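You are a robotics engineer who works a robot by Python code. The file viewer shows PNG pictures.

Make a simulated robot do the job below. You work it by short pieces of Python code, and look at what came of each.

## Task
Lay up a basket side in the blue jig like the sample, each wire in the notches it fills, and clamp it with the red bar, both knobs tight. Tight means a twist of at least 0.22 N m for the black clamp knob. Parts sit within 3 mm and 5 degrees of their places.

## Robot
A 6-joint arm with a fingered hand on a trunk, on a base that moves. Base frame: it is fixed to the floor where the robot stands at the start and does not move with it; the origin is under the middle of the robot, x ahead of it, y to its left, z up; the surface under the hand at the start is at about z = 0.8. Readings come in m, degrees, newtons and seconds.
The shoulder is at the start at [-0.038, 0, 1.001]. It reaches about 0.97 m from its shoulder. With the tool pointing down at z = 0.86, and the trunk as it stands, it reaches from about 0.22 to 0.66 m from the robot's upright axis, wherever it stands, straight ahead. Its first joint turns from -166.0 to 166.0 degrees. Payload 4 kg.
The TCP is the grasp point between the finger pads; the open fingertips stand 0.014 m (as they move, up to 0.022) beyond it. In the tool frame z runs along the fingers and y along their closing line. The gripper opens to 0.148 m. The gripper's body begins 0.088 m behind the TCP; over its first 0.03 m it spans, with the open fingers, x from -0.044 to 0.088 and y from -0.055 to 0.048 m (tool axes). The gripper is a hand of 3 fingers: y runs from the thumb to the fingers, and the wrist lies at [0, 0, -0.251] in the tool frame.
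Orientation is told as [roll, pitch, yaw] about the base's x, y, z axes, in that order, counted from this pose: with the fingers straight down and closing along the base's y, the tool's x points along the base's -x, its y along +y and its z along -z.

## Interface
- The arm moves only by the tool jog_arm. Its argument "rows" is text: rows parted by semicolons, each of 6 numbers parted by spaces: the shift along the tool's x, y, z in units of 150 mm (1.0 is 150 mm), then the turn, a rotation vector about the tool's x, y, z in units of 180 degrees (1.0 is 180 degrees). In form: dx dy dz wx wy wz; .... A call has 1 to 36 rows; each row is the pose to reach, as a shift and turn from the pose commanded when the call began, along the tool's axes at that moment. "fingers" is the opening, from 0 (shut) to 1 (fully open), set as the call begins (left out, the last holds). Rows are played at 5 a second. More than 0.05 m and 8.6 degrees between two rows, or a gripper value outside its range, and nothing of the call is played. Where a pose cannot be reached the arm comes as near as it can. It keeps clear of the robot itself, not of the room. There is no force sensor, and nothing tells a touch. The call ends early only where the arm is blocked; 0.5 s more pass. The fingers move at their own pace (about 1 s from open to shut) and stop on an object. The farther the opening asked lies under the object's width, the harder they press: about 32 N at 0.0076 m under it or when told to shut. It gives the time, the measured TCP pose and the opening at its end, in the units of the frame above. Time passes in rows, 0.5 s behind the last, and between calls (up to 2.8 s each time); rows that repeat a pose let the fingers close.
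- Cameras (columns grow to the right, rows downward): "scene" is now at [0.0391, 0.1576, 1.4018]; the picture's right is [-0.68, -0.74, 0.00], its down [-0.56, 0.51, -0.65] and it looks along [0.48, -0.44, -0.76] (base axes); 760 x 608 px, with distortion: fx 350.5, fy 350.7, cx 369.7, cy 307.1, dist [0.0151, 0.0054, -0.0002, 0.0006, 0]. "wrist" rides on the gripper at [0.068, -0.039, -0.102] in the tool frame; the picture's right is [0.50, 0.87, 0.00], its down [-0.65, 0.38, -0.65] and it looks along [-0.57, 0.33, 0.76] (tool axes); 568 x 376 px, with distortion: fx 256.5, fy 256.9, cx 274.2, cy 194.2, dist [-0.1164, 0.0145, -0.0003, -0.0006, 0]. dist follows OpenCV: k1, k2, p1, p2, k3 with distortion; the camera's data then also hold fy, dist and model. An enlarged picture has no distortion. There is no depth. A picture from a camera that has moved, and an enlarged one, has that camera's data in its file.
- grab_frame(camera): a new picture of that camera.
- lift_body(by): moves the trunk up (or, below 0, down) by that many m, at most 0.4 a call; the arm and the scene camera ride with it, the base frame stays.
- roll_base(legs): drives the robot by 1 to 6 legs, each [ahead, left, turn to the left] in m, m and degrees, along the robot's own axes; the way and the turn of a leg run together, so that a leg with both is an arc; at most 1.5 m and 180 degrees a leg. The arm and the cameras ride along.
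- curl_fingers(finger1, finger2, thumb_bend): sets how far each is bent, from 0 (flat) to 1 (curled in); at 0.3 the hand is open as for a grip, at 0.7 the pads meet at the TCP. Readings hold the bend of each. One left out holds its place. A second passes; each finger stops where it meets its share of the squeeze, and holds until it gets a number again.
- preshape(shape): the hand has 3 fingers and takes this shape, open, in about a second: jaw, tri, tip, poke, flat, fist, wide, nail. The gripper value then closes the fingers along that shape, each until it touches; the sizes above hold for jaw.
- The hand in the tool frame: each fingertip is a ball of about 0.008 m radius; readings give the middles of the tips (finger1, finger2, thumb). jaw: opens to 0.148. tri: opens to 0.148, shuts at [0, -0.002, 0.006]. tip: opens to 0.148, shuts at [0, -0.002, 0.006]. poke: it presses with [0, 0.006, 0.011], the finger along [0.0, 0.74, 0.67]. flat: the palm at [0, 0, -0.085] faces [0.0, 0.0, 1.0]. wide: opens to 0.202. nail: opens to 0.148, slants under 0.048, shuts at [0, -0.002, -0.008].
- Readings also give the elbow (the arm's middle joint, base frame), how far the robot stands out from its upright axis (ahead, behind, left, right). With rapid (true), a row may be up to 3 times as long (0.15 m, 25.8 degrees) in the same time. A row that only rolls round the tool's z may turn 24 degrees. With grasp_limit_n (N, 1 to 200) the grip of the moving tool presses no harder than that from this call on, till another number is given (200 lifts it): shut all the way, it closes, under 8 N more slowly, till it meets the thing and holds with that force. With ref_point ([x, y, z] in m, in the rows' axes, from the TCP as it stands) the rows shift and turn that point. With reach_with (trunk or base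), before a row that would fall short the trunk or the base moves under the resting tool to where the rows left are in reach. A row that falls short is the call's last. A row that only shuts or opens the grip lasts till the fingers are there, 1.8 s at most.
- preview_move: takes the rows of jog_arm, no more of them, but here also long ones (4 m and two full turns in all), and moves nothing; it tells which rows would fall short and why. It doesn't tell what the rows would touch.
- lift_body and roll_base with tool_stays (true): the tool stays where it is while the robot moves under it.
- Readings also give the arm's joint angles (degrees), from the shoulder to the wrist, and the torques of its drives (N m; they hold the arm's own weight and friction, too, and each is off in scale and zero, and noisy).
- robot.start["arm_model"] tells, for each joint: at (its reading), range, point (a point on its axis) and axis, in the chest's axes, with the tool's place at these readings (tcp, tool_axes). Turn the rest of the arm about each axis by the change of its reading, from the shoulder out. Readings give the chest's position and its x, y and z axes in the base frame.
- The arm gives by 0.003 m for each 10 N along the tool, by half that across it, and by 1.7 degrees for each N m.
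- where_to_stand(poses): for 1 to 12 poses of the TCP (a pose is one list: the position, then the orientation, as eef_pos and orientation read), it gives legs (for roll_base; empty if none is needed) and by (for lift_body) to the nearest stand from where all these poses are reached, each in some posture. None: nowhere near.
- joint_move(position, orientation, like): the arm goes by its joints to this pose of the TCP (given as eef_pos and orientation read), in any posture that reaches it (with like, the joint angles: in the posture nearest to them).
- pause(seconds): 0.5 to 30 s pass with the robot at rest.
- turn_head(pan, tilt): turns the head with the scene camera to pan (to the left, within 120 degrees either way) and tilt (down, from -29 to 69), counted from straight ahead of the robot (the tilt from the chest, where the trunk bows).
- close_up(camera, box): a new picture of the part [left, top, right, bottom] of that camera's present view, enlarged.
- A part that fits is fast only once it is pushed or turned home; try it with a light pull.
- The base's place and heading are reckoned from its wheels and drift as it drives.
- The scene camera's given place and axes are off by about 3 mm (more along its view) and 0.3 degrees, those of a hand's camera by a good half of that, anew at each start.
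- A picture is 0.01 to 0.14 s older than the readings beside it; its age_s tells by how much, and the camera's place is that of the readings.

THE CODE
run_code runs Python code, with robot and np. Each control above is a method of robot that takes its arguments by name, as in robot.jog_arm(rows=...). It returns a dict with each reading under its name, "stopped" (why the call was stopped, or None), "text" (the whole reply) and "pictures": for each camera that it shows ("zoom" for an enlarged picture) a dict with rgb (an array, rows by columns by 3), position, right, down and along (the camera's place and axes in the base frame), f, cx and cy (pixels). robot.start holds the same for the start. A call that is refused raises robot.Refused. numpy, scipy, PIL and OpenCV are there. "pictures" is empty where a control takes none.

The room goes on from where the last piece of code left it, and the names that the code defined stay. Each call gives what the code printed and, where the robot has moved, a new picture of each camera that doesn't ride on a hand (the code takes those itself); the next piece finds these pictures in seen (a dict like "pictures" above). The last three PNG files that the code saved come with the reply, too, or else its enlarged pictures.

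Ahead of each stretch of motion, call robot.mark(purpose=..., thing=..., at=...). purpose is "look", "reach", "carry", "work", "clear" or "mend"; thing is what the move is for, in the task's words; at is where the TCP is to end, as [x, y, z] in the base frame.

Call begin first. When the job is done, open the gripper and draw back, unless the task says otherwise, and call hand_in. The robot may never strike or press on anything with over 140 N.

Request:
begin()

```text
The code runs in /workdir/runs/start0.
time: 0.0
eef_pos: [0.2164, -0.3444, 1.1626]
orientation: [0.0, 0.0, -0.1]
opening: 0.148
shape: jaw
bend: [0.3, 0.3, 0.3]
fingertips: [[0.0713, 0.041, 0.0057], [-0.0718, 0.041, 0.0064], [0.0, -0.0825, 0.0058]]
joint angles: [63.9, 1.0, 0.0, 81.9, 10.2, 92.0, -153.1]
joint torques: [1.48, -12.0, -0.29, -6.95, -0.05, 0.03, 0.03]
elbow: [0.0548, -0.0398, 1.3638]
trunk travel left (down, up): [-0.15, 0.167]
robot x, y, heading: [0.0008, -0.0019, -0.2]
stands out: [0.299, 0.316, 0.356, 0.435]
chest position: [-0.067, -0.0003, 1.0068]
chest axes: [[0.9806, 0.0, -0.196], [0.0, 1.0, 0.0], [0.196, 0.0, 0.9806]]
head pan, tilt: [-42.5, 49.4]
at 0 s; pictures: scene
```

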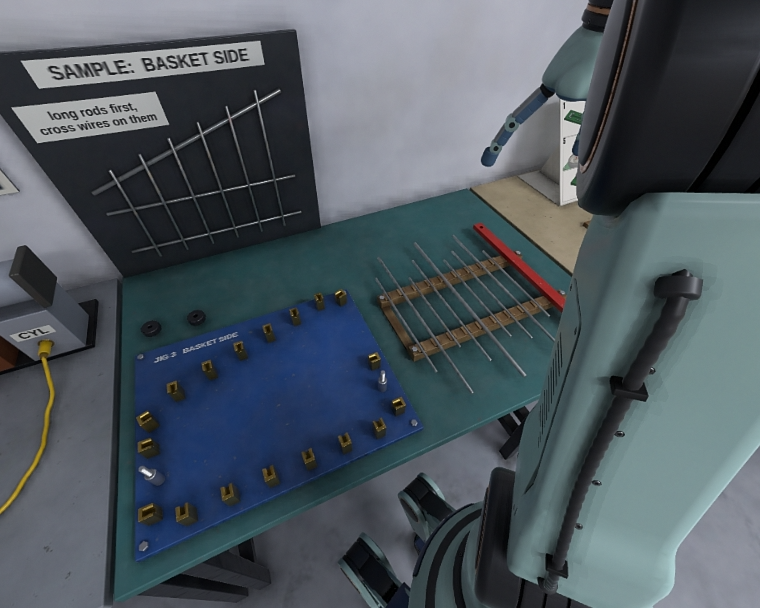

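```python
import json
print({k:(v if k!='pictures' else list(v.keys())) for k,v in robot.start.items() if k!='text'})
p=robot.start['pictures']['scene']
print({k:v for k,v in p.items() if k!='rgb'})
a=robot.close_up(camera='scene',box=[110,270,450,570])
b=robot.close_up(camera='scene',box=[360,200,600,410])
c=robot.close_up(camera='scene',box=[0,20,340,290])
print({k:v for k,v in a['pictures']['zoom'].items() if k!='rgb'}, a['pictures']['zoom']['rgb'].shape)
```

```text
{'stopped': None, 'time': 0.0, 'eef_pos': [0.2164, -0.3444, 1.1626], 'orientation': [0.0, 0.0, -0.1], 'opening': 0.148, 'shape': 'jaw', 'bend': [0.3, 0.3, 0.3], 'fingertips': [[0.0713, 0.041, 0.0057], [-0.0718, 0.041, 0.0064], [0.0, -0.0825, 0.0058]], 'joint angles': [63.9, 1.0, 0.0, 81.9, 10.2, 92.0, -153.1], 'joint torques': [1.48, -12.0, -0.29, -6.95, -0.05, 0.03, 0.03], 'elbow': [0.0548, -0.0398, 1.3638], 'trunk travel left (down, up)': [-0.15, 0.167], 'robot x, y, heading': [0.0008, -0.0019, -0.2], 'stands out': [0.299, 0.316, 0.356, 0.435], 'chest position': [-0.067, -0.0003, 1.0068], 'chest axes': [[0.9806, 0.0, -0.196], [0.0, 1.0, 0.0], [0.196, 0.0, 0.9806]], 'head pan, tilt': [-42.5, 49.4], 'pictures': ['scene', 'wrist'], 'arm_model': {'at': [63.92, 1.05, 0.0, 81.9, 10.18, 91.98, -153.13], 'range': [[-164.0, 164.0], [-84.0, 118.0], [0.0, 0.0], [2.0, 147.0], [-164.0, 164.0], [-115.0, 115.0], [-172.0, 172.0]], 'point': [[0.03, 0.0, -0.1675], [0.03, 0.0, 0.0], [0.0309, -0.0019, 0.1123], [0.0497, -0.0403, 0.3736], [0.0959, -0.1347, 0.425], [0.1984, -0.3442, 0.4538], [0.2122, -0.3442, 0.3852]], 'axis': [[0.0, 0.0, -1.0], [0.8982, 0.4396, 0.0], [0.0, 0.0, 0.0], [0.8982, 0.4396, 0.0], [0.4363, -0.8914, 0.1228], [0.8745, 0.4522, 0.1755], [0.1967, 0.0, -0.9805]], 'slides': [False, False, False, False, False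, False, False], 'tcp': [0.2478, -0.3442, 0.208], 'tool_axes': [[-0.9805, -0.0003, -0.1967], [-0.0002, 1.0, -0.0001], [0.1967, 0.0, -0.9805]]}}
{'position': array([0.0391, 0.1576, 1.4018]), 'right': array([-0.6751, -0.7377,  0.    ]), 'down': array([-0.5599,  0.5124, -0.6511]), 'along': array([ 0.4804, -0.4396, -0.759 ]), 'f': 350.5, 'cx': 369.7, 'cy': 307.1, 'fy': 350.7, 'dist': array([ 0.0151,  0.0054, -0.0002,  0.0006,  0.    ]), 'model': 'radial', 'age_s': 0.138}
{'position': array([0.0391, 0.1576, 1.4018]), 'right': array([-0.6751, -0.7377,  0.    ]), 'down': array([-0.5599,  0.5124, -0.6511]), 'along': array([ 0.4804, -0.4396, -0.759 ]), 'f': 715.9, 'cx': 561.0, 'cy': 75.5, 'age_s': 0.138} (607, 760, 3)
at 0 s; pictures: 002_zoom.png, 003_zoom.png, 004_zoom.png
```

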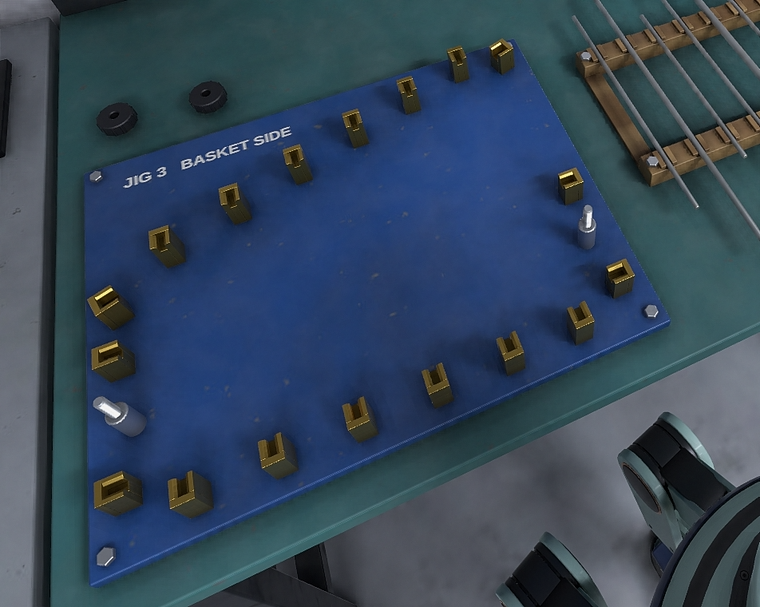

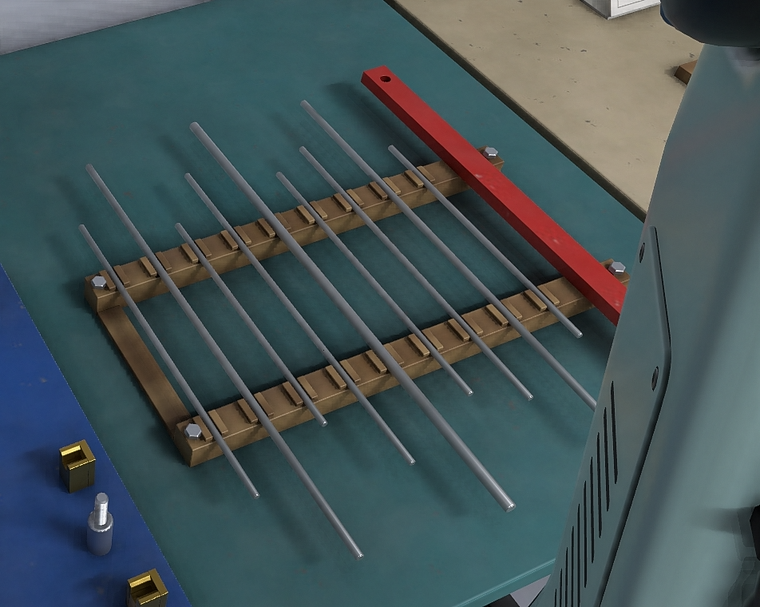

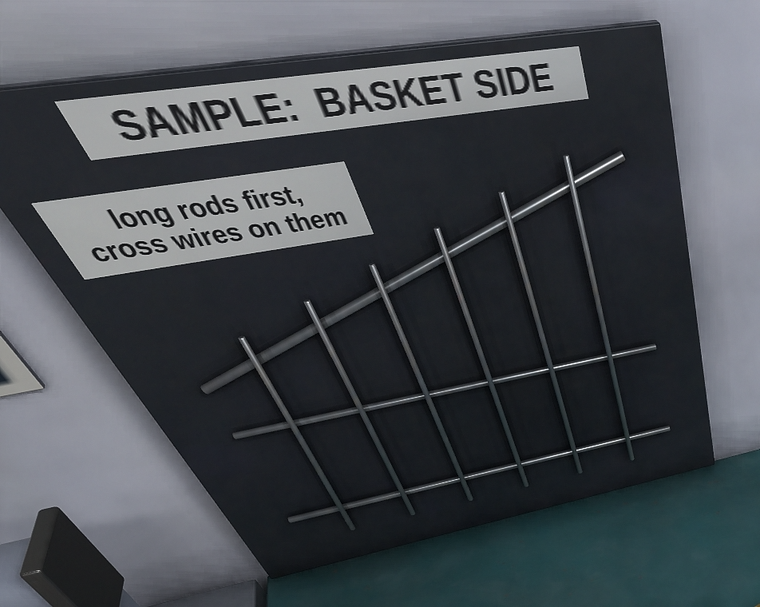

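```python
import cv2
from PIL import Image
from scipy.spatial.transform import Rotation as Rot
def ray(p,u,v):
    if p.get('dist') is not None:
        K=np.array([[p['f'],0,p['cx']],[0,p.get('fy',p['f']),p['cy']],[0,0,1.]])
        x,y=cv2.undistortPoints(np.array([[[u,v]]],float),K,np.array(p['dist'],float),criteria=None)[0,0] if False else cv2.undistortPointsIter(np.array([[[u,v]]],float),K,np.array(p['dist'],float),None,None,(cv2.TERM_CRITERIA_COUNT|cv2.TERM_CRITERIA_EPS,50,1e-10))[0,0]
    else:
        x=(u-p['cx'])/p['f']; y=(v-p['cy'])/p.get('fy',p['f'])
    d=x*np.array(p['right'])+y*np.array(p['down'])+np.array(p['along'])
    return np.array(p['position'],float),d/np.linalg.norm(d)
def bp(p,u,v,z):
    o,d=ray(p,u,v); return o+d*(z-o[2])/d[2]
def proj(p,P):
    P=np.atleast_2d(np.array(P,float))-np.array(p['position'])
    X=P@np.array(p['right']);Y=P@np.array(p['down']);Z=P@np.array(p['along'])
    x=X/Z;y=Y/Z
    if p.get('dist') is not None:
        k1,k2,p1,p2,k3=p['dist']; r2=x*x+y*y; s=1+k1*r2+k2*r2**2+k3*r2**3
        x,y=x*s+2*p1*x*y+p2*(r2+2*x*x), y*s+p1*(r2+2*y*y)+2*p2*x*y
    return np.stack([p['f']*x+p['cx'],p.get('fy',p['f'])*y+p['cy']],-1)
def save(p,name,s=1):
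    im=Image.fromarray(p['rgb'] if isinstance(p,dict) else p)
    if s!=1: im=im.resize((int(im.width*s),int(im.height*s)),Image.LANCZOS)
    im.save(name)
np.set_printoptions(precision=4,suppress=True,linewidth=160)
S0=robot.start['pictures']['scene']; W0=robot.start['pictures']['wrist']
save(W0,'w0.png',2)
print({k:v for k,v in W0.items() if k!='rgb'})
A=a['pictures']['zoom'];B=b['pictures']['zoom']
for n,uv in dict(c1=(85,168),c2=(513,40),c3=(669,320),c4=(92,583),k1=(117,116),k2=(208,94)).items(): print(n,bp(A,*uv,0.81))
for n,uv in dict(w1a=(82,227),w1b=(256,496),w2a=(90,167),w2b=(359,556),w5a=(194,125),w5b=(511,508),bar=(385,78)).items(): print(n,bp(B,*uv,0.83))
for uv in [(113,602),(122,278),(470,189),(540,397)]: print(bp(S0,*uv,0.8))
```

```text
{'position': array([ 0.1499, -0.3836,  1.2646]), 'right': array([-0.5005,  0.8657, -0.0006]), 'down': array([0.6547, 0.3789, 0.6541]), 'along': array([ 0.5665,  0.3269, -0.7565]), 'f': 256.5, 'cx': 274.2, 'cy': 194.2, 'fy': 256.9, 'dist': array([-0.1164,  0.0145, -0.0003, -0.0006,  0.    ]), 'model': 'radial', 'age_s': 0.136}
c1 [0.6406 0.2398 0.81  ]
c2 [ 0.4898 -0.1808  0.81  ]
c3 [ 0.1521 -0.0691  0.81  ]
c4 [0.294  0.3549 0.81  ]
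k1 [0.6841 0.1925 0.81  ]
k2 [0.6484 0.1098 0.81  ]
w1a [ 0.4548 -0.2429  0.83  ]
w1b [ 0.2012 -0.1581  0.83  ]
w2a [ 0.5025 -0.2969  0.83  ]
w2b [ 0.131  -0.1727  0.83  ]
w5a [ 0.481  -0.4025  0.83  ]
w5b [ 0.086  -0.2711  0.83  ]
bar [ 0.408  -0.5824  0.83  ]
[0.2735 0.3944 0.8   ]
[0.8921 0.188  0.8   ]
[ 0.5688 -0.7573  0.8   ]
[ 0.0466 -0.2752  0.8   ]
at 0 s; pictures: w0.png
```

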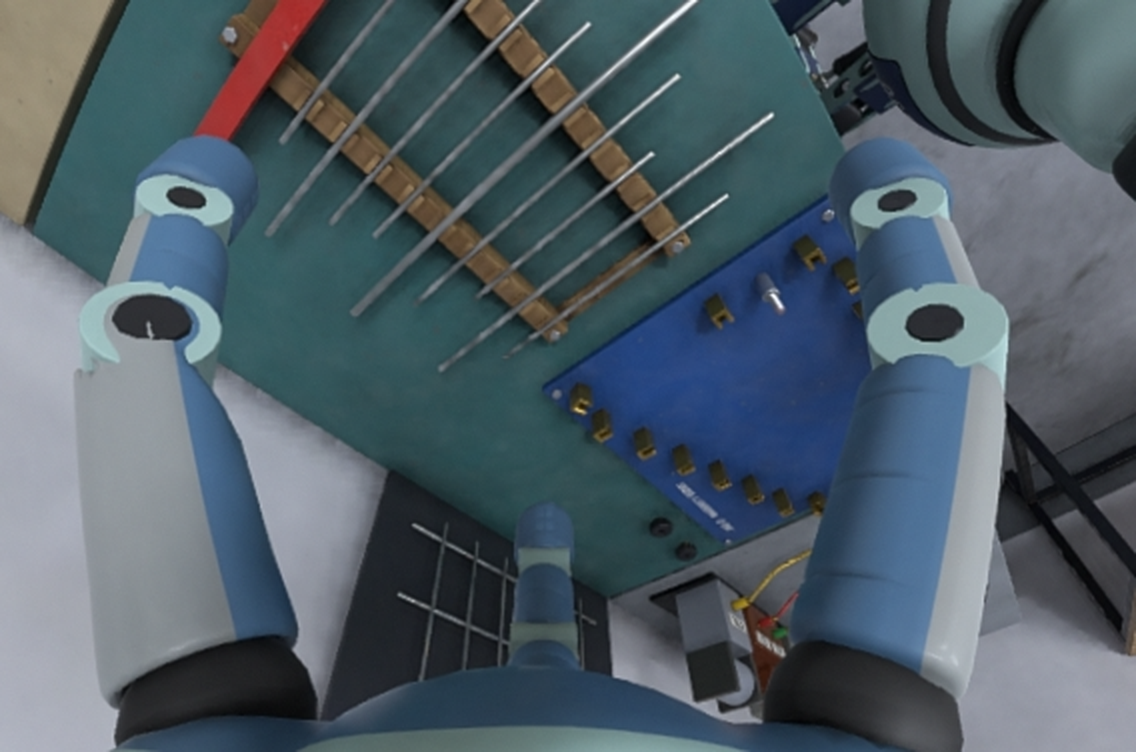

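```python
def zoom(cam,u,v,s=6):
    W,H=(760,608) if cam=='scene' else (568,376)
    w=W/s;h=H/s
    l=min(max(u-w/2,0),W-w);t=min(max(v-h/2,0),H-h)
    r=robot.close_up(camera=cam,box=[int(round(l)),int(round(t)),int(round(l+w)),int(round(t+h))])
    return r['pictures']['zoom']
Z1=zoom('scene',180,490);Z2=zoom('scene',180,410);Z3=zoom('scene',380,395)
for z in (Z1,Z2,Z3): print(z['f'],z['cx'],z['cy'],z['rgb'].shape)
```

```text
2100.9 1505.8 -781.7 (607, 760, 3)
2092.7 1504.8 -307.5 (607, 760, 3)
2092.7 318.6 -220.2 (607, 760, 3)
at 0 s; pictures: 005_zoom.png, 006_zoom.png, 007_zoom.png
```

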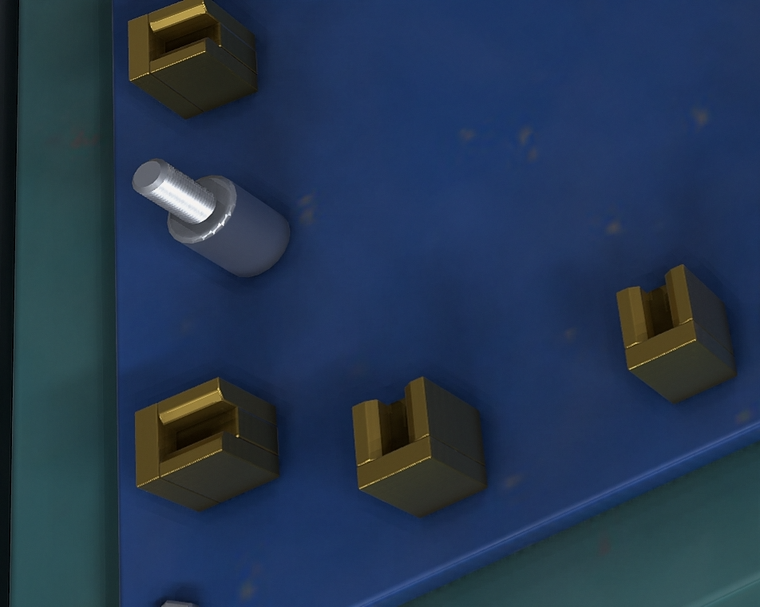

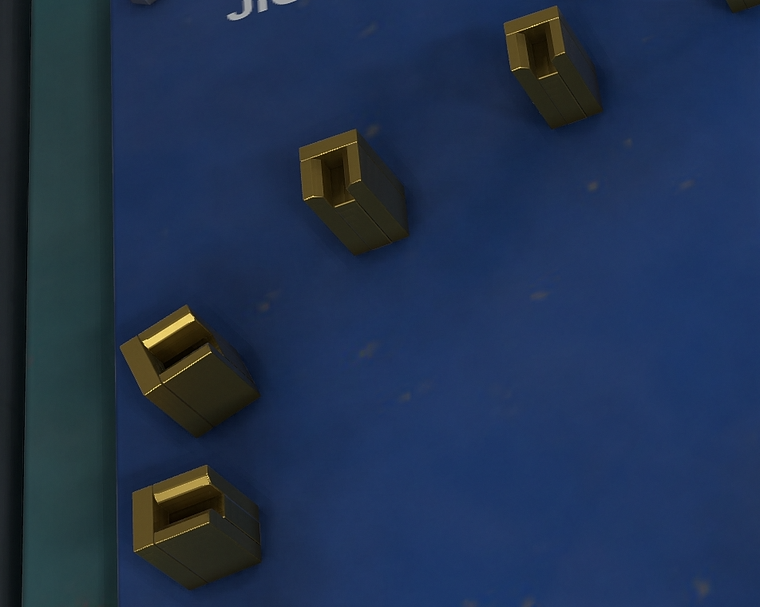

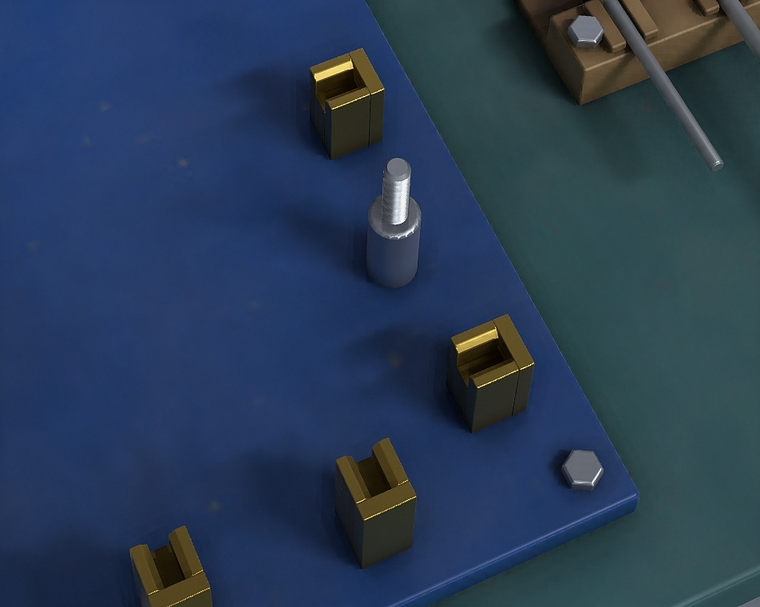

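```python
def tiles(cam,box,s=6):
    W,H=(760,608) if cam=='scene' else (568,376)
    w=W/s*0.9;h=H/s*0.9
    nx=max(1,int(np.ceil((box[2]-box[0])/w)));ny=max(1,int(np.ceil((box[3]-box[1])/h)))
    T=[]
    for i in range(nx):
        for j in range(ny):
            T.append(zoom(cam,box[0]+(box[2]-box[0])*(i+.5)/nx,box[1]+(box[3]-box[1])*(j+.5)/ny,s))
    return T
def sample(T,P):
    sh=P.shape[:-1];Pf=P.reshape(-1,3)
    out=np.zeros((Pf.shape[0],3),np.float32);best=np.full(Pf.shape[0],0.)
    for t in T:
        uv=proj(t,Pf).astype(np.float32);h,w=t['rgb'].shape[:2]
        m=np.minimum(np.minimum(uv[:,0],w-1-uv[:,0]),np.minimum(uv[:,1],h-1-uv[:,1]))
        m=np.where(m>0,np.minimum(m,50)+t['f']/10,0)
        k=m>best
        if not k.any(): continue
        im=cv2.remap(t['rgb'],uv[:,0].reshape(sh),uv[:,1].reshape(sh),cv2.INTER_LINEAR).reshape(-1,3)
        out[k]=im[k];best[k]=m[k]
    return out.reshape(*sh,3).astype(np.uint8)
def mosaic(T,f=None):
    t0=T[0];f=f or t0['f']
    xs=[];ys=[]
    for t in T:
        h,w=t['rgb'].shape[:2]
        xs+=[(0-t['cx'])/t['f'],(w-t['cx'])/t['f']];ys+=[(0-t['cy'])/t['f'],(h-t['cy'])/t['f']]
    cx=-min(xs)*f;cy=-min(ys)*f;W=int((max(xs)-min(xs))*f);H=int((max(ys)-min(ys))*f)
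    out=np.zeros((H,W,3),np.uint8);best=np.zeros((H,W),np.float32)
    for t in T:
        h,w=t['rgb'].shape[:2];s=f/t['f']
        M=np.array([[s,0,cx-s*t['cx']],[0,s,cy-s*t['cy']]])
        yy,xx=np.mgrid[0:h,0:w];m=np.minimum(np.minimum(xx,w-1-xx),np.minimum(yy,h-1-yy)).astype(np.float32)
        mm=cv2.warpAffine(m,M,(W,H));im=cv2.warpAffine(t['rgb'],M,(W,H),flags=cv2.INTER_CUBIC)
        k=mm>best;out[k]=im[k];best[k]=mm[k]
    d={k:t0[k] for k in ('position','right','down','along')};d.update(rgb=out,f=f,cx=cx,cy=cy);return d
import time
t=time.time()
TS0=tiles('scene',[120,210,590,570]);TW0=tiles('wrist',[90,0,440,290])
MS0=mosaic(TS0,2100);MW0=mosaic(TW0,1540)
print(len(TS0),len(TW0),MS0['rgb'].shape,MW0['rgb'].shape,time.time()-t)
save(MS0,'ms0.png',0.5);save(MW0,'mw0.png',0.6)
import os; print(os.getcwd())
```

```text
20 30 (2211, 2999, 3) (2047, 2691, 3) 55.44115376472473
/workdir/runs/start0
at 0 s; pictures: ms0.png, mw0.png
```

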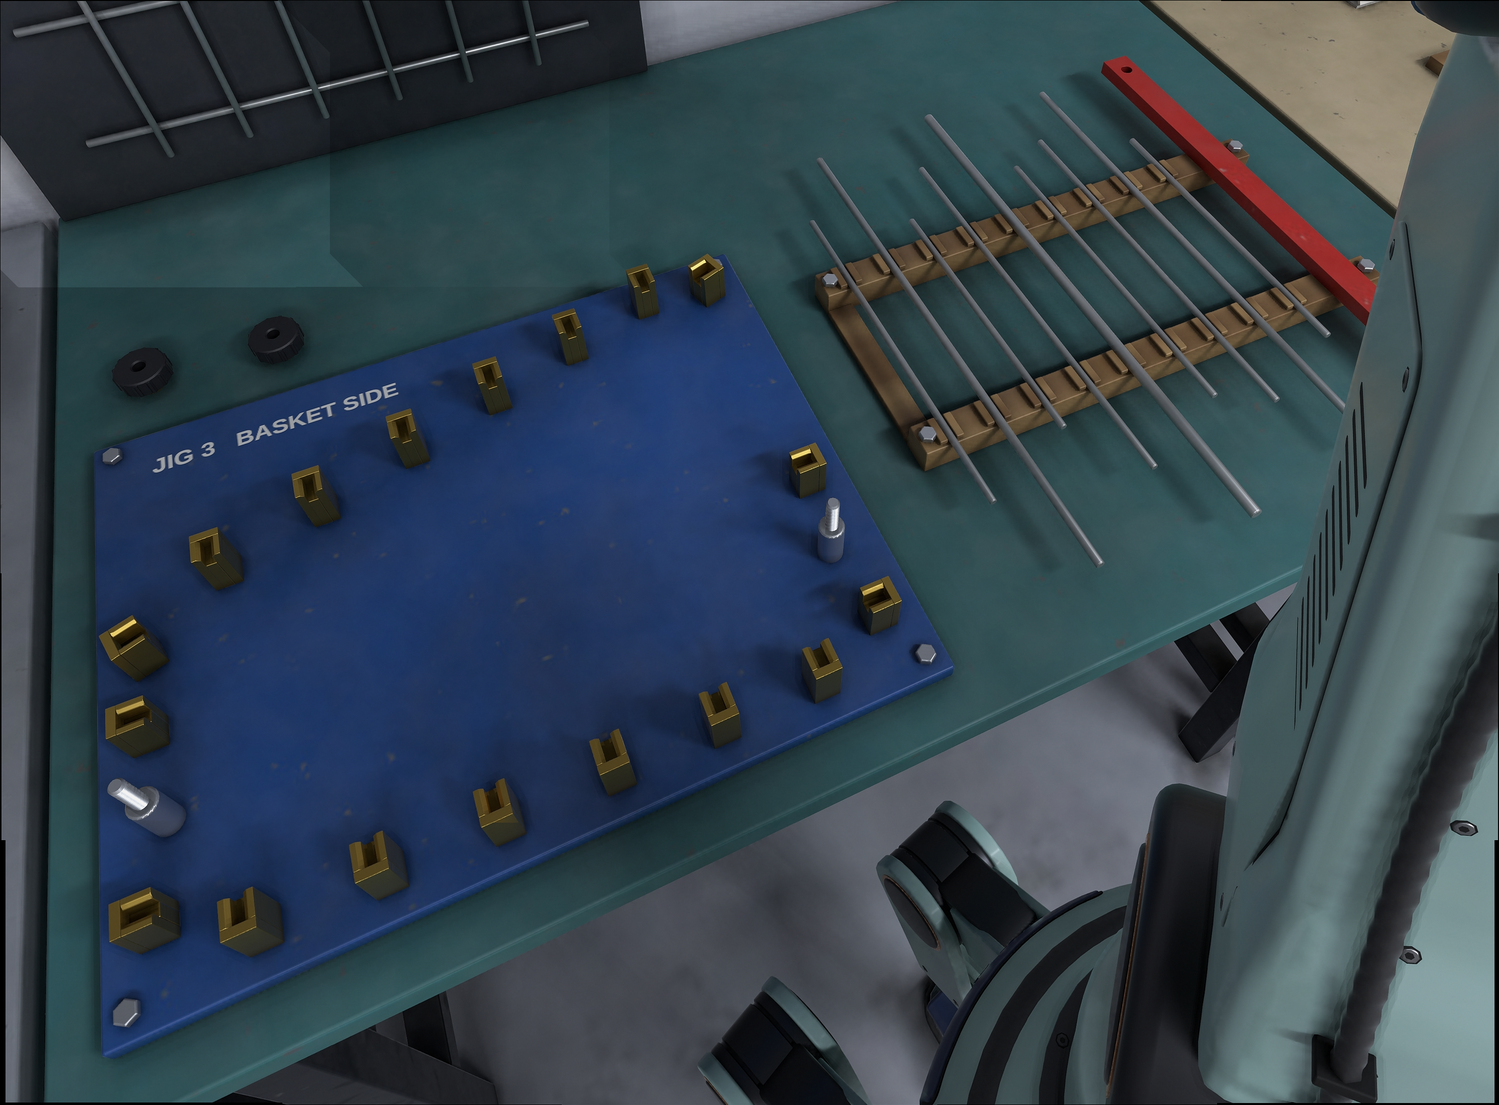

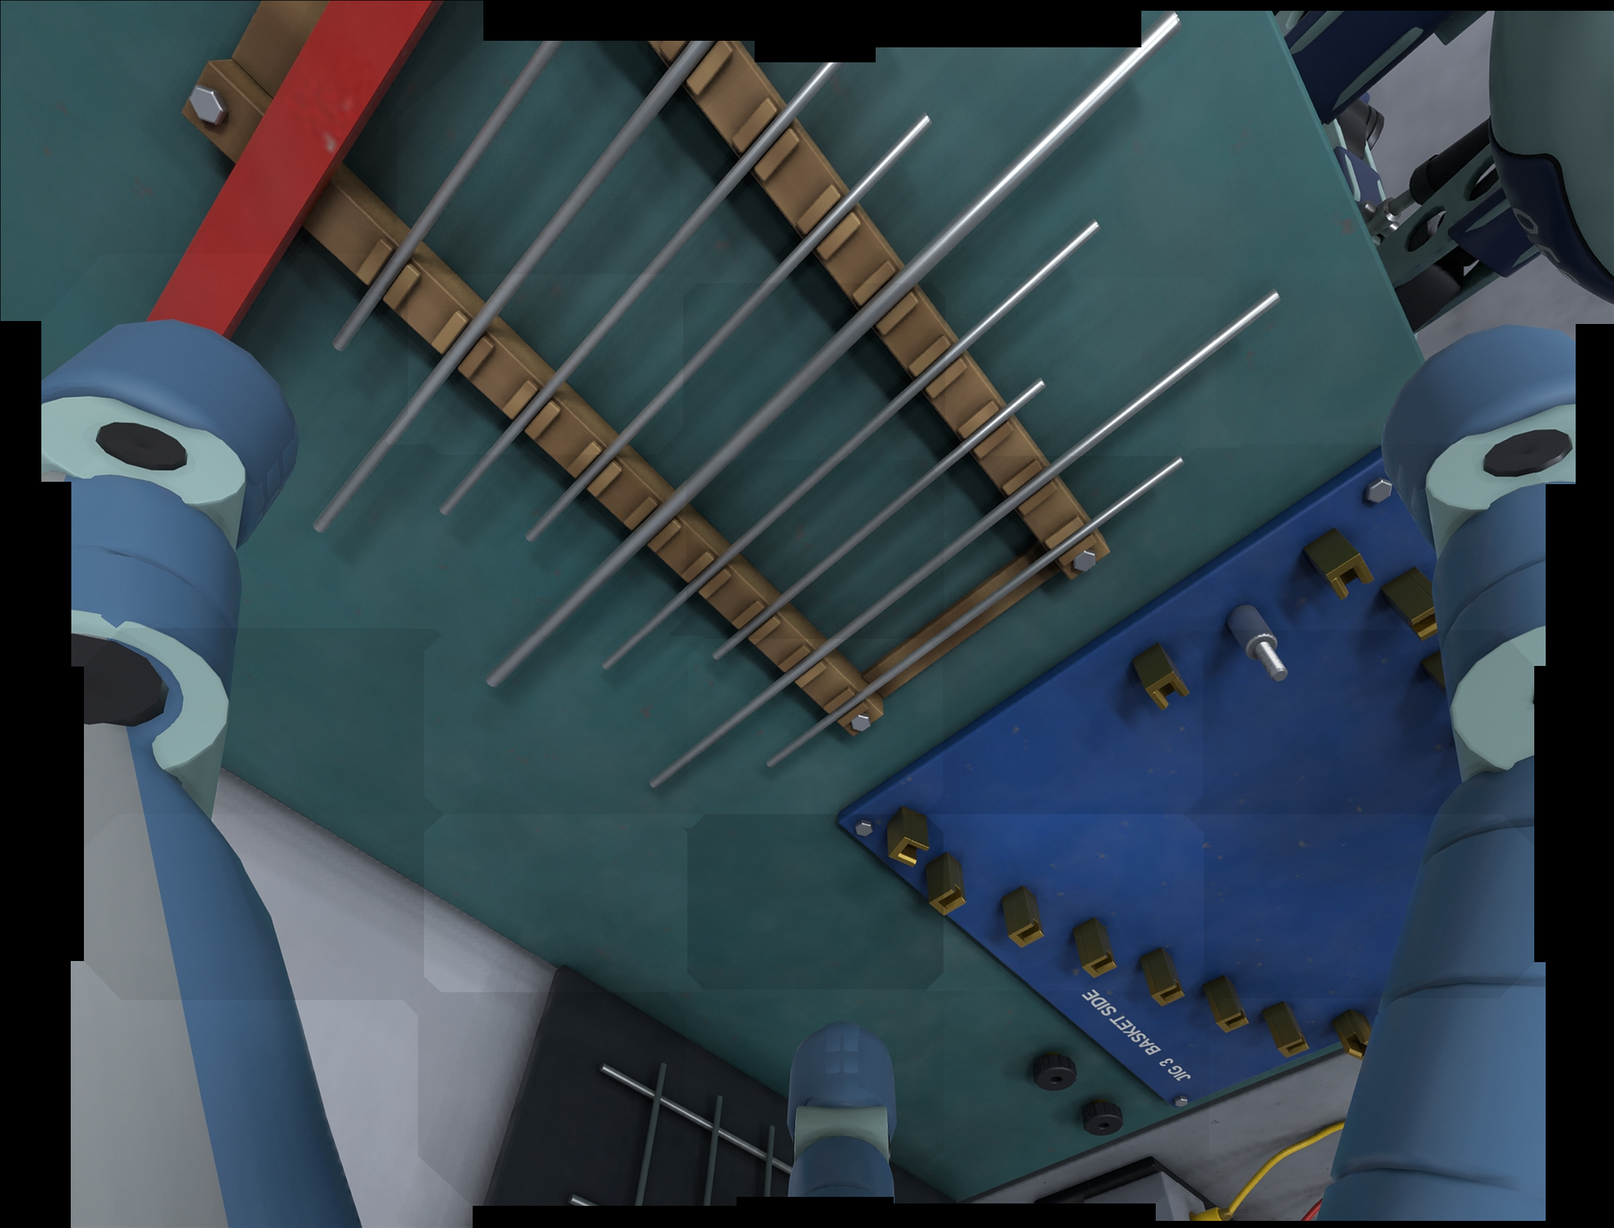

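```python
def tri(obs):
    Aa=np.zeros((3,3));bb=np.zeros(3);R=[]
    for p,u,v in obs:
        o,d=ray(p,u,v);M=np.eye(3)-np.outer(d,d);Aa+=M;bb+=M@o;R.append((o,M))
    X=np.linalg.solve(Aa,bb);return X,[float(np.linalg.norm(M@(X-o))) for o,M in R]
pairs=dict(jbFL=((111,455),(1181,1101)),jbNR=((926,652),(1380,491)),rb1=((829,279),(861,722)),rb2=((927,434),(1085,561)),rb3=((1236,145),(206,104)),
 studR=((833,503),(1279,674)),kL=((137,366),(1103,1125)),kR=((272,333),(1056,1079)),
 w1f=((812,222),(769,765)),w1n=((993,499),(1181,460)),w2f=((820,160),(653,785)),w2n=((1100,563),(1276,295)),w3f=((912,221),(715,657)),w3n=((1063,427),(1042,383)),
 w4f=((922,169),(605,667)),w4n=((1155,466),(1096,224)),w5f=((929,118),(491,682)),w5n=((1257,513),(1176,17)),w6f=((1018,168),(529,539)),w6n=((1215,394),(927,119)),w7f=((1041,141),(443,512)),w8f=((1043,94),(319,528)),w9f=((1132,141),(338,347)))
P0={}
for n,(s,w) in pairs.items():
    X,e=tri([(MS0,s[0]*2,s[1]*2),(MW0,w[0]/.6,w[1]/.6)]);P0[n]=X;print(n,X,np.round(e[0]*2000,1))
for i in range(1,7):
    d=P0[f'w{i}f']-P0[f'w{i}n'];print(i,np.linalg.norm(d),np.degrees(np.arctan2(d[1],d[0])))
```

```text
jbFL [0.6312 0.236  0.8063] 4.0
jbNR [ 0.1703 -0.065   0.808 ] 3.3
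rb1 [ 0.4156 -0.2214  0.816 ] 3.9
rb2 [ 0.2705 -0.1726  0.8163] 4.1
rb3 [ 0.2952 -0.5879  0.8112] 3.5
studR [ 0.2564 -0.0704  0.8629] 3.9
kL [0.6897 0.1947 0.8118] 4.6
kR [0.6523 0.1111 0.813 ] 4.0
w1f [ 0.4699 -0.254   0.8162] 5.8
w1n [ 0.2075 -0.1664  0.8174] 2.9
w2f [ 0.5192 -0.3093  0.8166] 6.4
w2n [ 0.1346 -0.1803  0.8172] 2.8
w3f [ 0.4179 -0.314   0.8151] 5.9
w3n [ 0.2131 -0.2448  0.8148] 3.9
w4f [ 0.4544 -0.3647  0.8155] 6.0
w4n [ 0.1529 -0.2638  0.8156] 3.3
w5f [ 0.4951 -0.4172  0.8165] 6.6
w5n [ 0.0887 -0.2808  0.8174] 2.4
w6f [ 0.4017 -0.4247  0.8153] 6.7
w6n [ 0.1589 -0.3431  0.8152] 3.0
w7f [ 0.4102 -0.4662  0.8148] 5.6
w8f [ 0.4497 -0.5181  0.8151] 5.8
w9f [ 0.3592 -0.527   0.8115] 5.1
1 0.2766099559905255 -18.462144693452647
2 0.4055794639383272 -18.537198348221306
3 0.21618928815444555 -18.673375306211003
4 0.3178770123334894 -18.51151627043747
5 0.42868827791910413 -18.550741908836496
6 0.25609912070937685 -18.568859130023263
at 0 s; pictures: none, as the robot has not moved
```

```python
from scipy.optimize import least_squares
def corr(p,x):
    # camera-frame correction: translation x[:3], rotation x[3:]
    R=np.stack([p['right'],p['down'],p['along']],1); U,_,Vt=np.linalg.svd(R);R=U@Vt
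    R2=R@Rot.from_rotvec(x[3:6]).as_matrix();q=dict(p)
    q.update(position=np.array(p['position'])+R@x[:3],right=R2[:,0],down=R2[:,1],along=R2[:,2]);return q
names=list(pairs)
def res(x):
    s=corr(MS0,x[:6]);w=corr(MW0,x[6:12]);X=x[12:].reshape(-1,3);r=[]
    r+=list((proj(s,X)-np.array([pairs[n][0] for n in names])*2).ravel()/2)
    r+=list((proj(w,X)-np.array([pairs[n][1] for n in names])/.6).ravel()/2)
    r+=list(x[:3]/.003)+list(x[3:6]/np.radians(.3))+list(x[6:9]/.0017)+list(x[9:12]/np.radians(.17))
    z={n:X[i,2] for i,n in enumerate(names)}
    for g in (['jbFL','jbNR'],['rb1','rb2','rb3'],['kL','kR'],['w1f','w1n','w3f','w3n','w4f','w4n','w6f','w6n','w7f','w9f'],['w2f','w2n','w8f'],['w5f','w5n']):
        m=np.mean([z[n] for n in g]);r+=[(z[n]-m)/.0002 for n in g]
    return np.array(r)
x0=np.r_[np.zeros(12),np.concatenate([P0[n] for n in names])]
sol=least_squares(res,x0,x_scale=0.001);x=sol.x
print(x[:3],np.degrees(x[3:6]),x[6:9],np.degrees(x[9:12]),np.sqrt(np.mean(sol.fun**2)))
for i,n in enumerate(names): print(n,x[12+3*i:15+3*i])
cS=x[:6].copy();cW=x[6:12].copy()
TH=np.radians(-18.5);EX=np.array([np.cos(TH),np.sin(TH),0]);EY=np.array([-np.sin(TH),np.cos(TH),0]);EZ=np.array([0,0,1.])
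def T2B(a,b,z): return np.multiply.outer(a,EX)+np.multiply.outer(b,EY)+np.multiply.outer(z,EZ)
def B2T(P): P=np.array(P);return np.stack([P@EX,P@EY,P[...,2]],-1)
def ortho(p,a0,a1,b0,b1,z,res=0.0005):
    # picture: up=+a, left=+b
    aa=a1-np.arange(int(round((a1-a0)/res)))*res;bb=b1-np.arange(int(round((b1-b0)/res)))*res
    Bb,Aa=np.meshgrid(bb,aa);P=T2B(Aa,Bb,np.full(Aa.shape,z))
    uv=proj(p,P.reshape(-1,3)).astype(np.float32)
    return cv2.remap(p['rgb'],uv[:,0].reshape(Aa.shape),uv[:,1].reshape(Aa.shape),cv2.INTER_CUBIC)
s0=corr(MS0,cS);w0=corr(MW0,cW)
save(ortho(s0,0.14,0.62,-0.56,0.46,0.835,0.0006),'o1.png')
save(ortho(w0,0.14,0.62,-0.56,0.46,0.835,0.0006),'o2.png')
```

```text
[-0.0005 -0.0016 -0.0006] [ 0.2812 -0.033  -0.0065] [ 0.0002 -0.0005  0.0002] [-0.0986  0.0989  0.0604] 0.3213419977855459
jbFL [0.6292 0.2337 0.8124]
jbNR [ 0.1715 -0.0663  0.8124]
rb1 [ 0.415  -0.2215  0.8217]
rb2 [ 0.271  -0.1733  0.8217]
rb3 [ 0.2935 -0.5816  0.8217]
studR [ 0.2571 -0.0716  0.8671]
kL [0.6876 0.1929 0.8176]
kR [0.6516 0.1098 0.8177]
w1f [ 0.469  -0.2538  0.8218]
w1n [ 0.2085 -0.1672  0.8219]
w2f [ 0.5179 -0.3086  0.8226]
w2n [ 0.1361 -0.1812  0.8225]
w3f [ 0.4168 -0.3133  0.8218]
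w3n [ 0.2138 -0.245   0.8218]
w4f [ 0.4532 -0.3636  0.8218]
w4n [ 0.1543 -0.2639  0.8218]
w5f [ 0.4933 -0.4155  0.8234]
w5n [ 0.0906 -0.2808  0.8234]
w6f [ 0.401  -0.4229  0.8219]
w6n [ 0.1602 -0.3423  0.8218]
w7f [ 0.4089 -0.4638  0.8218]
w8f [ 0.4477 -0.5149  0.8226]
w9f [ 0.3568 -0.5222  0.8218]
at 0 s; pictures: o1.png, o2.png
```

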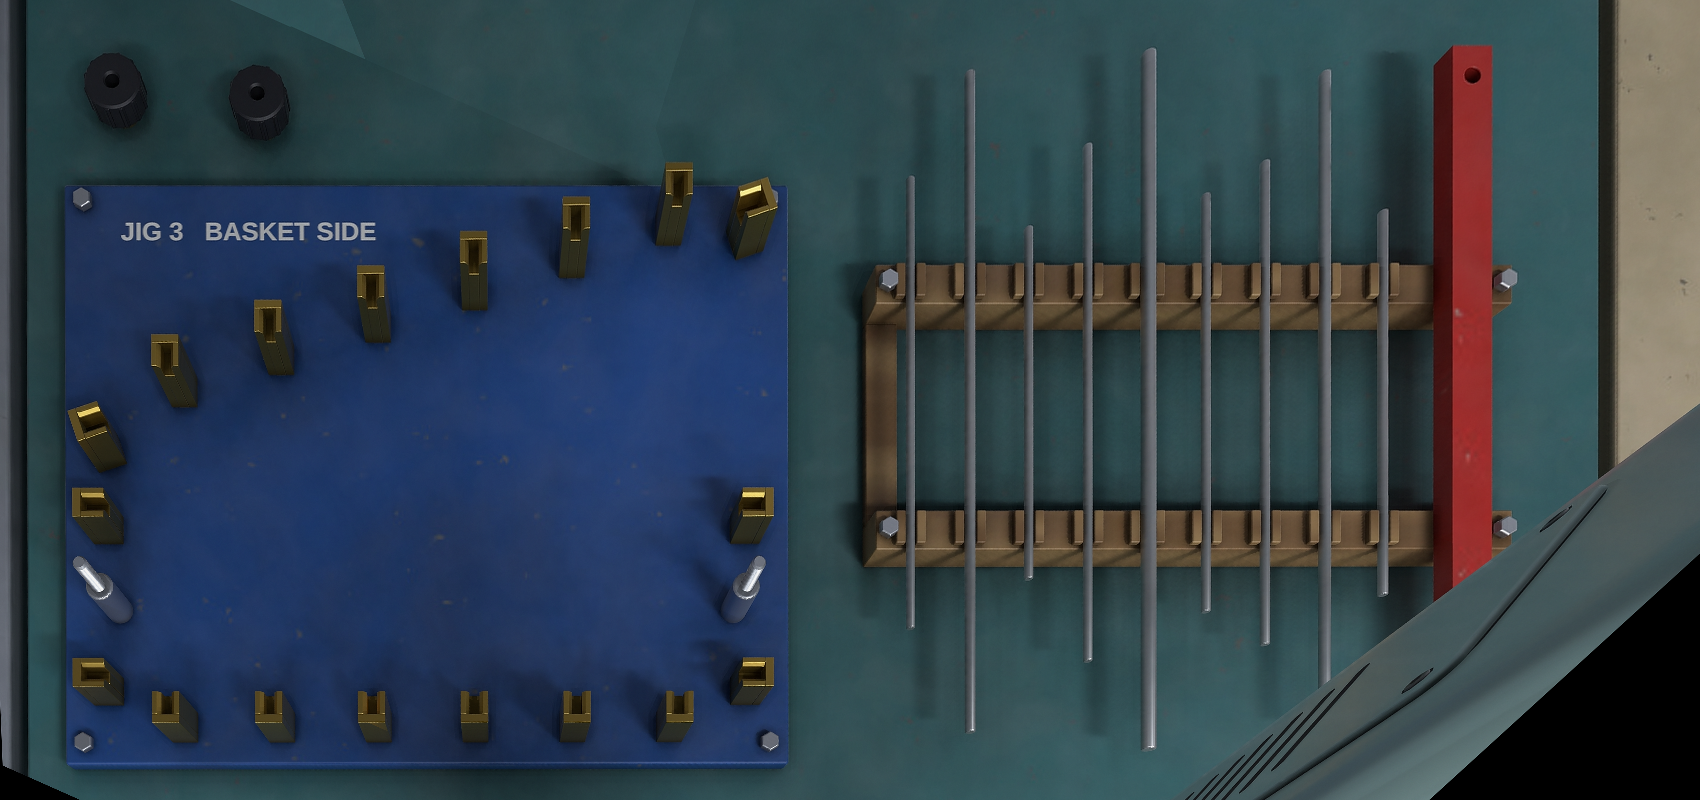

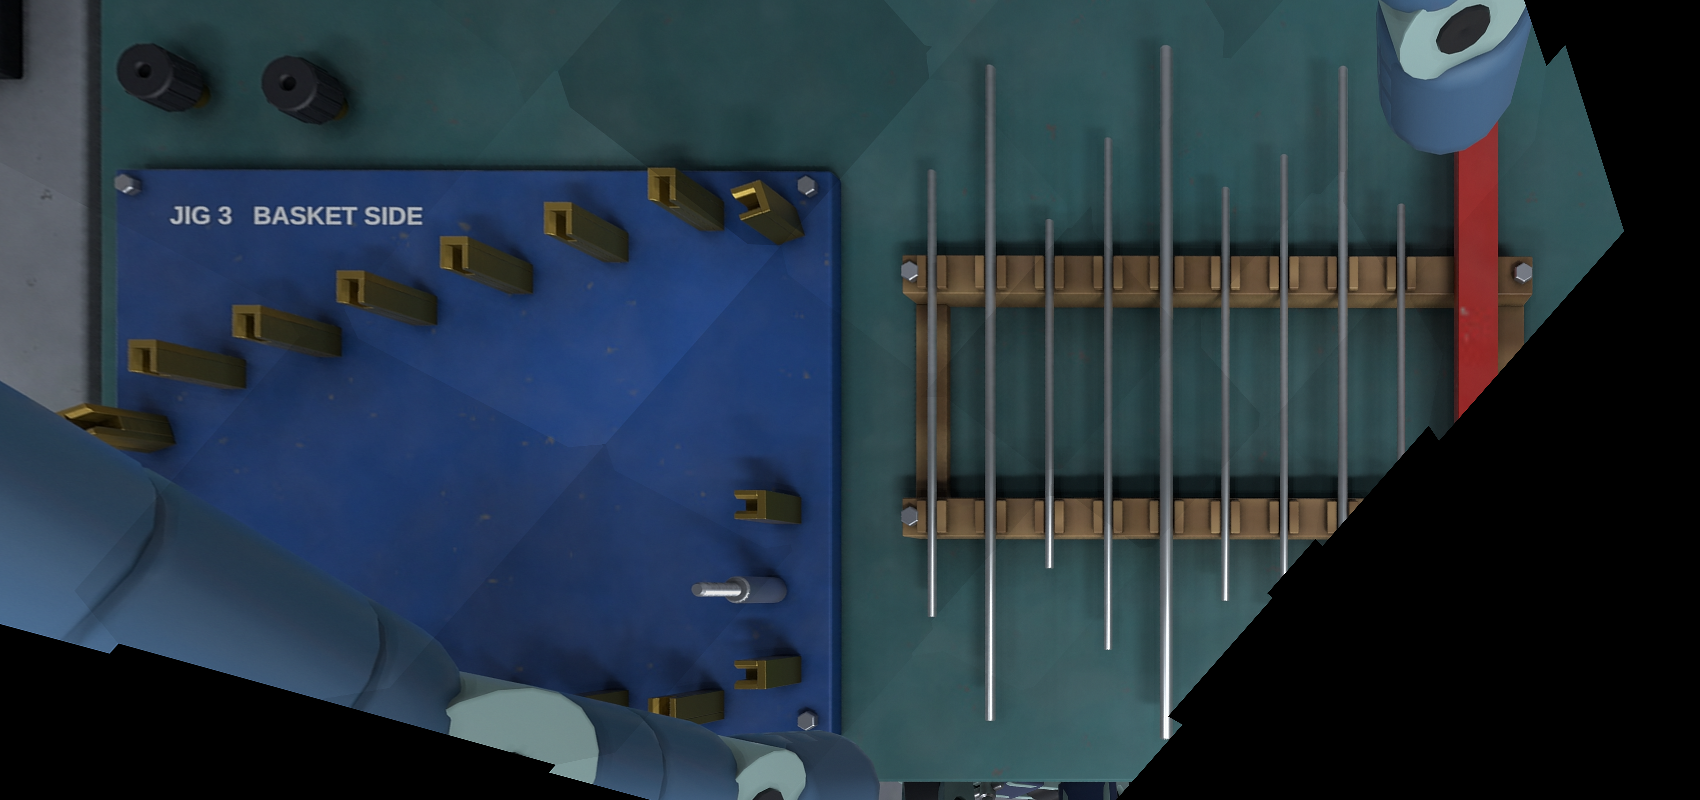

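```python
from PIL import ImageDraw
def crop(p,a,b,z,h=0.02,res=0.0001,gain=1.6,lab='',hb=None,marks=()):
    hb=hb or h
    im=ortho(p,a-h,a+h,b-hb,b+hb,z,res).astype(float)
    im=Image.fromarray(np.clip(255*(im/255)**(1/gain),0,255).astype(np.uint8));d=ImageDraw.Draw(im)
    n=h/res;m=hb/res
    for k in range(-int(max(h,hb)*1000),int(max(h,hb)*1000)+1):
        L=10 if k%5==0 else 4;q=k*.001/res
        d.line([(m+q,0),(m+q,L)],fill=(255,255,255));d.line([(0,n+q),(L,n+q)],fill=(255,255,255))
    d.line([(m-4,n),(m+4,n)],fill=(255,0,0));d.line([(m,n-4),(m,n+4)],fill=(255,0,0))
    for (ma,mb) in marks:
        X=m-(mb-b)/res;Y=n-(ma-a)/res;d.line([(X-4,Y),(X+4,Y)],fill=(0,255,0));d.line([(X,Y-4),(X,Y+4)],fill=(0,255,0))
    d.text((14,14),lab,fill=(255,255,0));return np.array(im)
def grid(ims,nc,name):
    while len(ims)%nc: ims=ims+[np.zeros_like(ims[0])]
    g=np.vstack([np.hstack(ims[i:i+nc]) for i in range(0,len(ims),nc)]);save(g,name);return g.shape
def px2T(u,v): return 0.62-v*0.0006,0.46-u*0.0006
ims=[]
for (u,v),z in [((678,180),.842),((576,215),.842),((756,500),.839),((756,672),.839)]:
    aa,bb=px2T(u,v)
    for p in (s0,w0): ims.append(crop(p,aa,bb,z,lab=f'{aa:.4f} {bb:.4f} {z}'))
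grid(ims[0::2]+ims[1::2],4,'c1.png')
```

```text
at 0 s; pictures: c1.png
```

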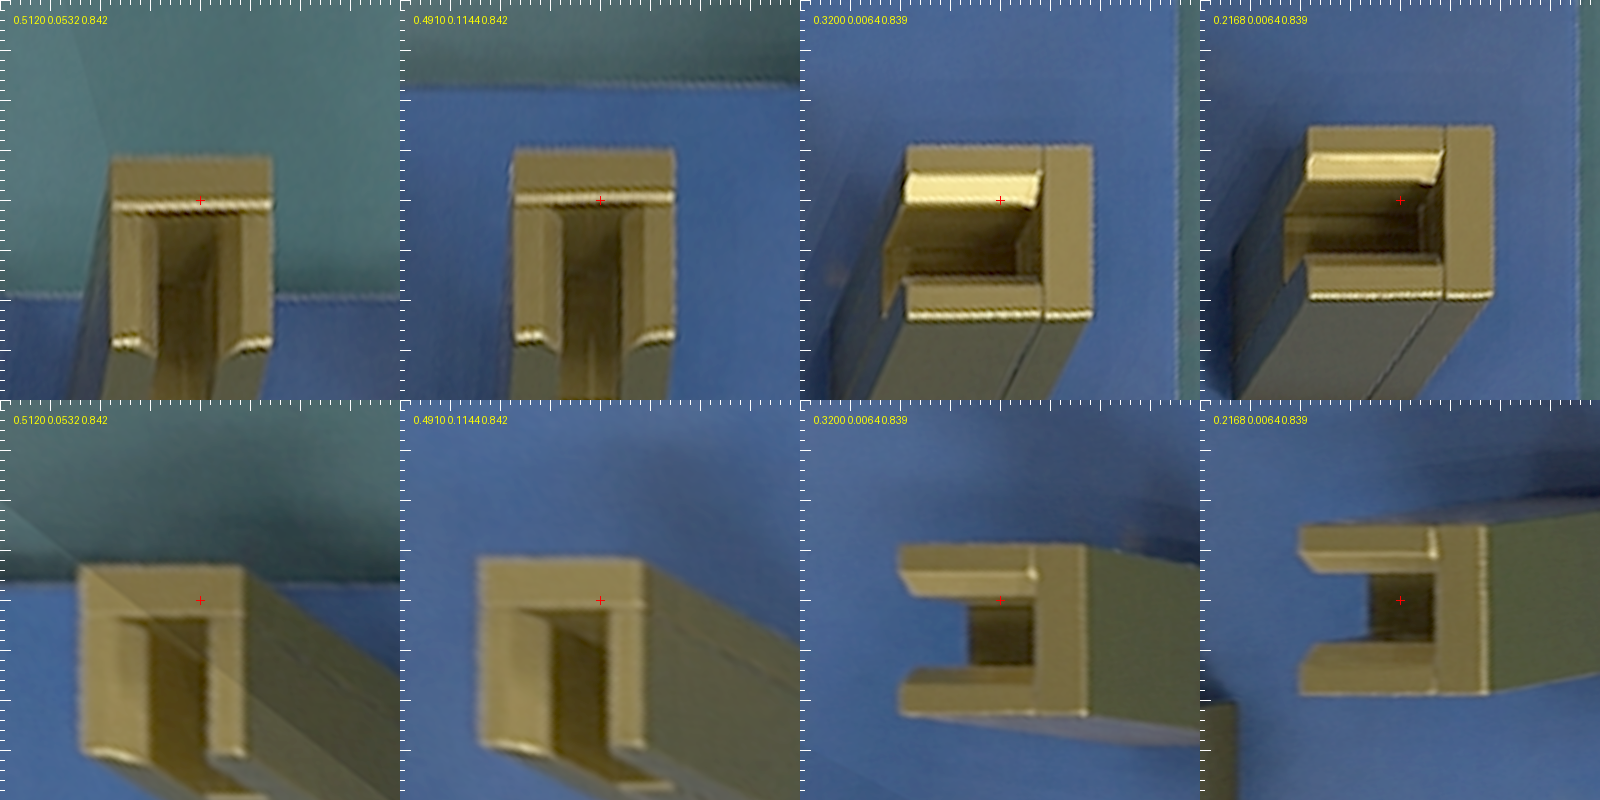

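```python
ZL=.8395;ZC=.8448
def guess(u,v,z):
    aa,bb=px2T(u,v);P=T2B(aa,bb,0.835);o=s0['position'];P=o+(P-o)*(z-o[2])/(P[2]-o[2]);return np.round(B2T(P)[:2],3)
NG={}
for i,(u,v) in enumerate([(165,344),(268,309),(370,275),(473,240),(576,206),(679,171)]): NG[f'cf{i}']=guess(u,v,ZC)
for i,(u,v) in enumerate([(166,714),(269,714),(372,714),(474,714),(577,714),(680,714)]): NG[f'cn{i}']=guess(u,v,ZC)
for n,(u,v) in dict(nL=(81,672),nR=(765,672),mL=(81,502),mR=(765,502),dL=(80,420),dR=(764,193)).items(): NG[n]=guess(u,v,ZL)
grid([crop(s0,*NG[n],ZC,h=.015,hb=.013,lab=f'{n} {NG[n]}') for n in NG if n[0]=='c'],6,'c1.png')
grid([crop(s0,*NG[n],ZL,h=.02,lab=f'{n} {NG[n]}') for n in ['dL','mL','nL','dR','mR','nR']],3,'c2.png')
```

```text
at 0 s; pictures: c1.png, c2.png
```

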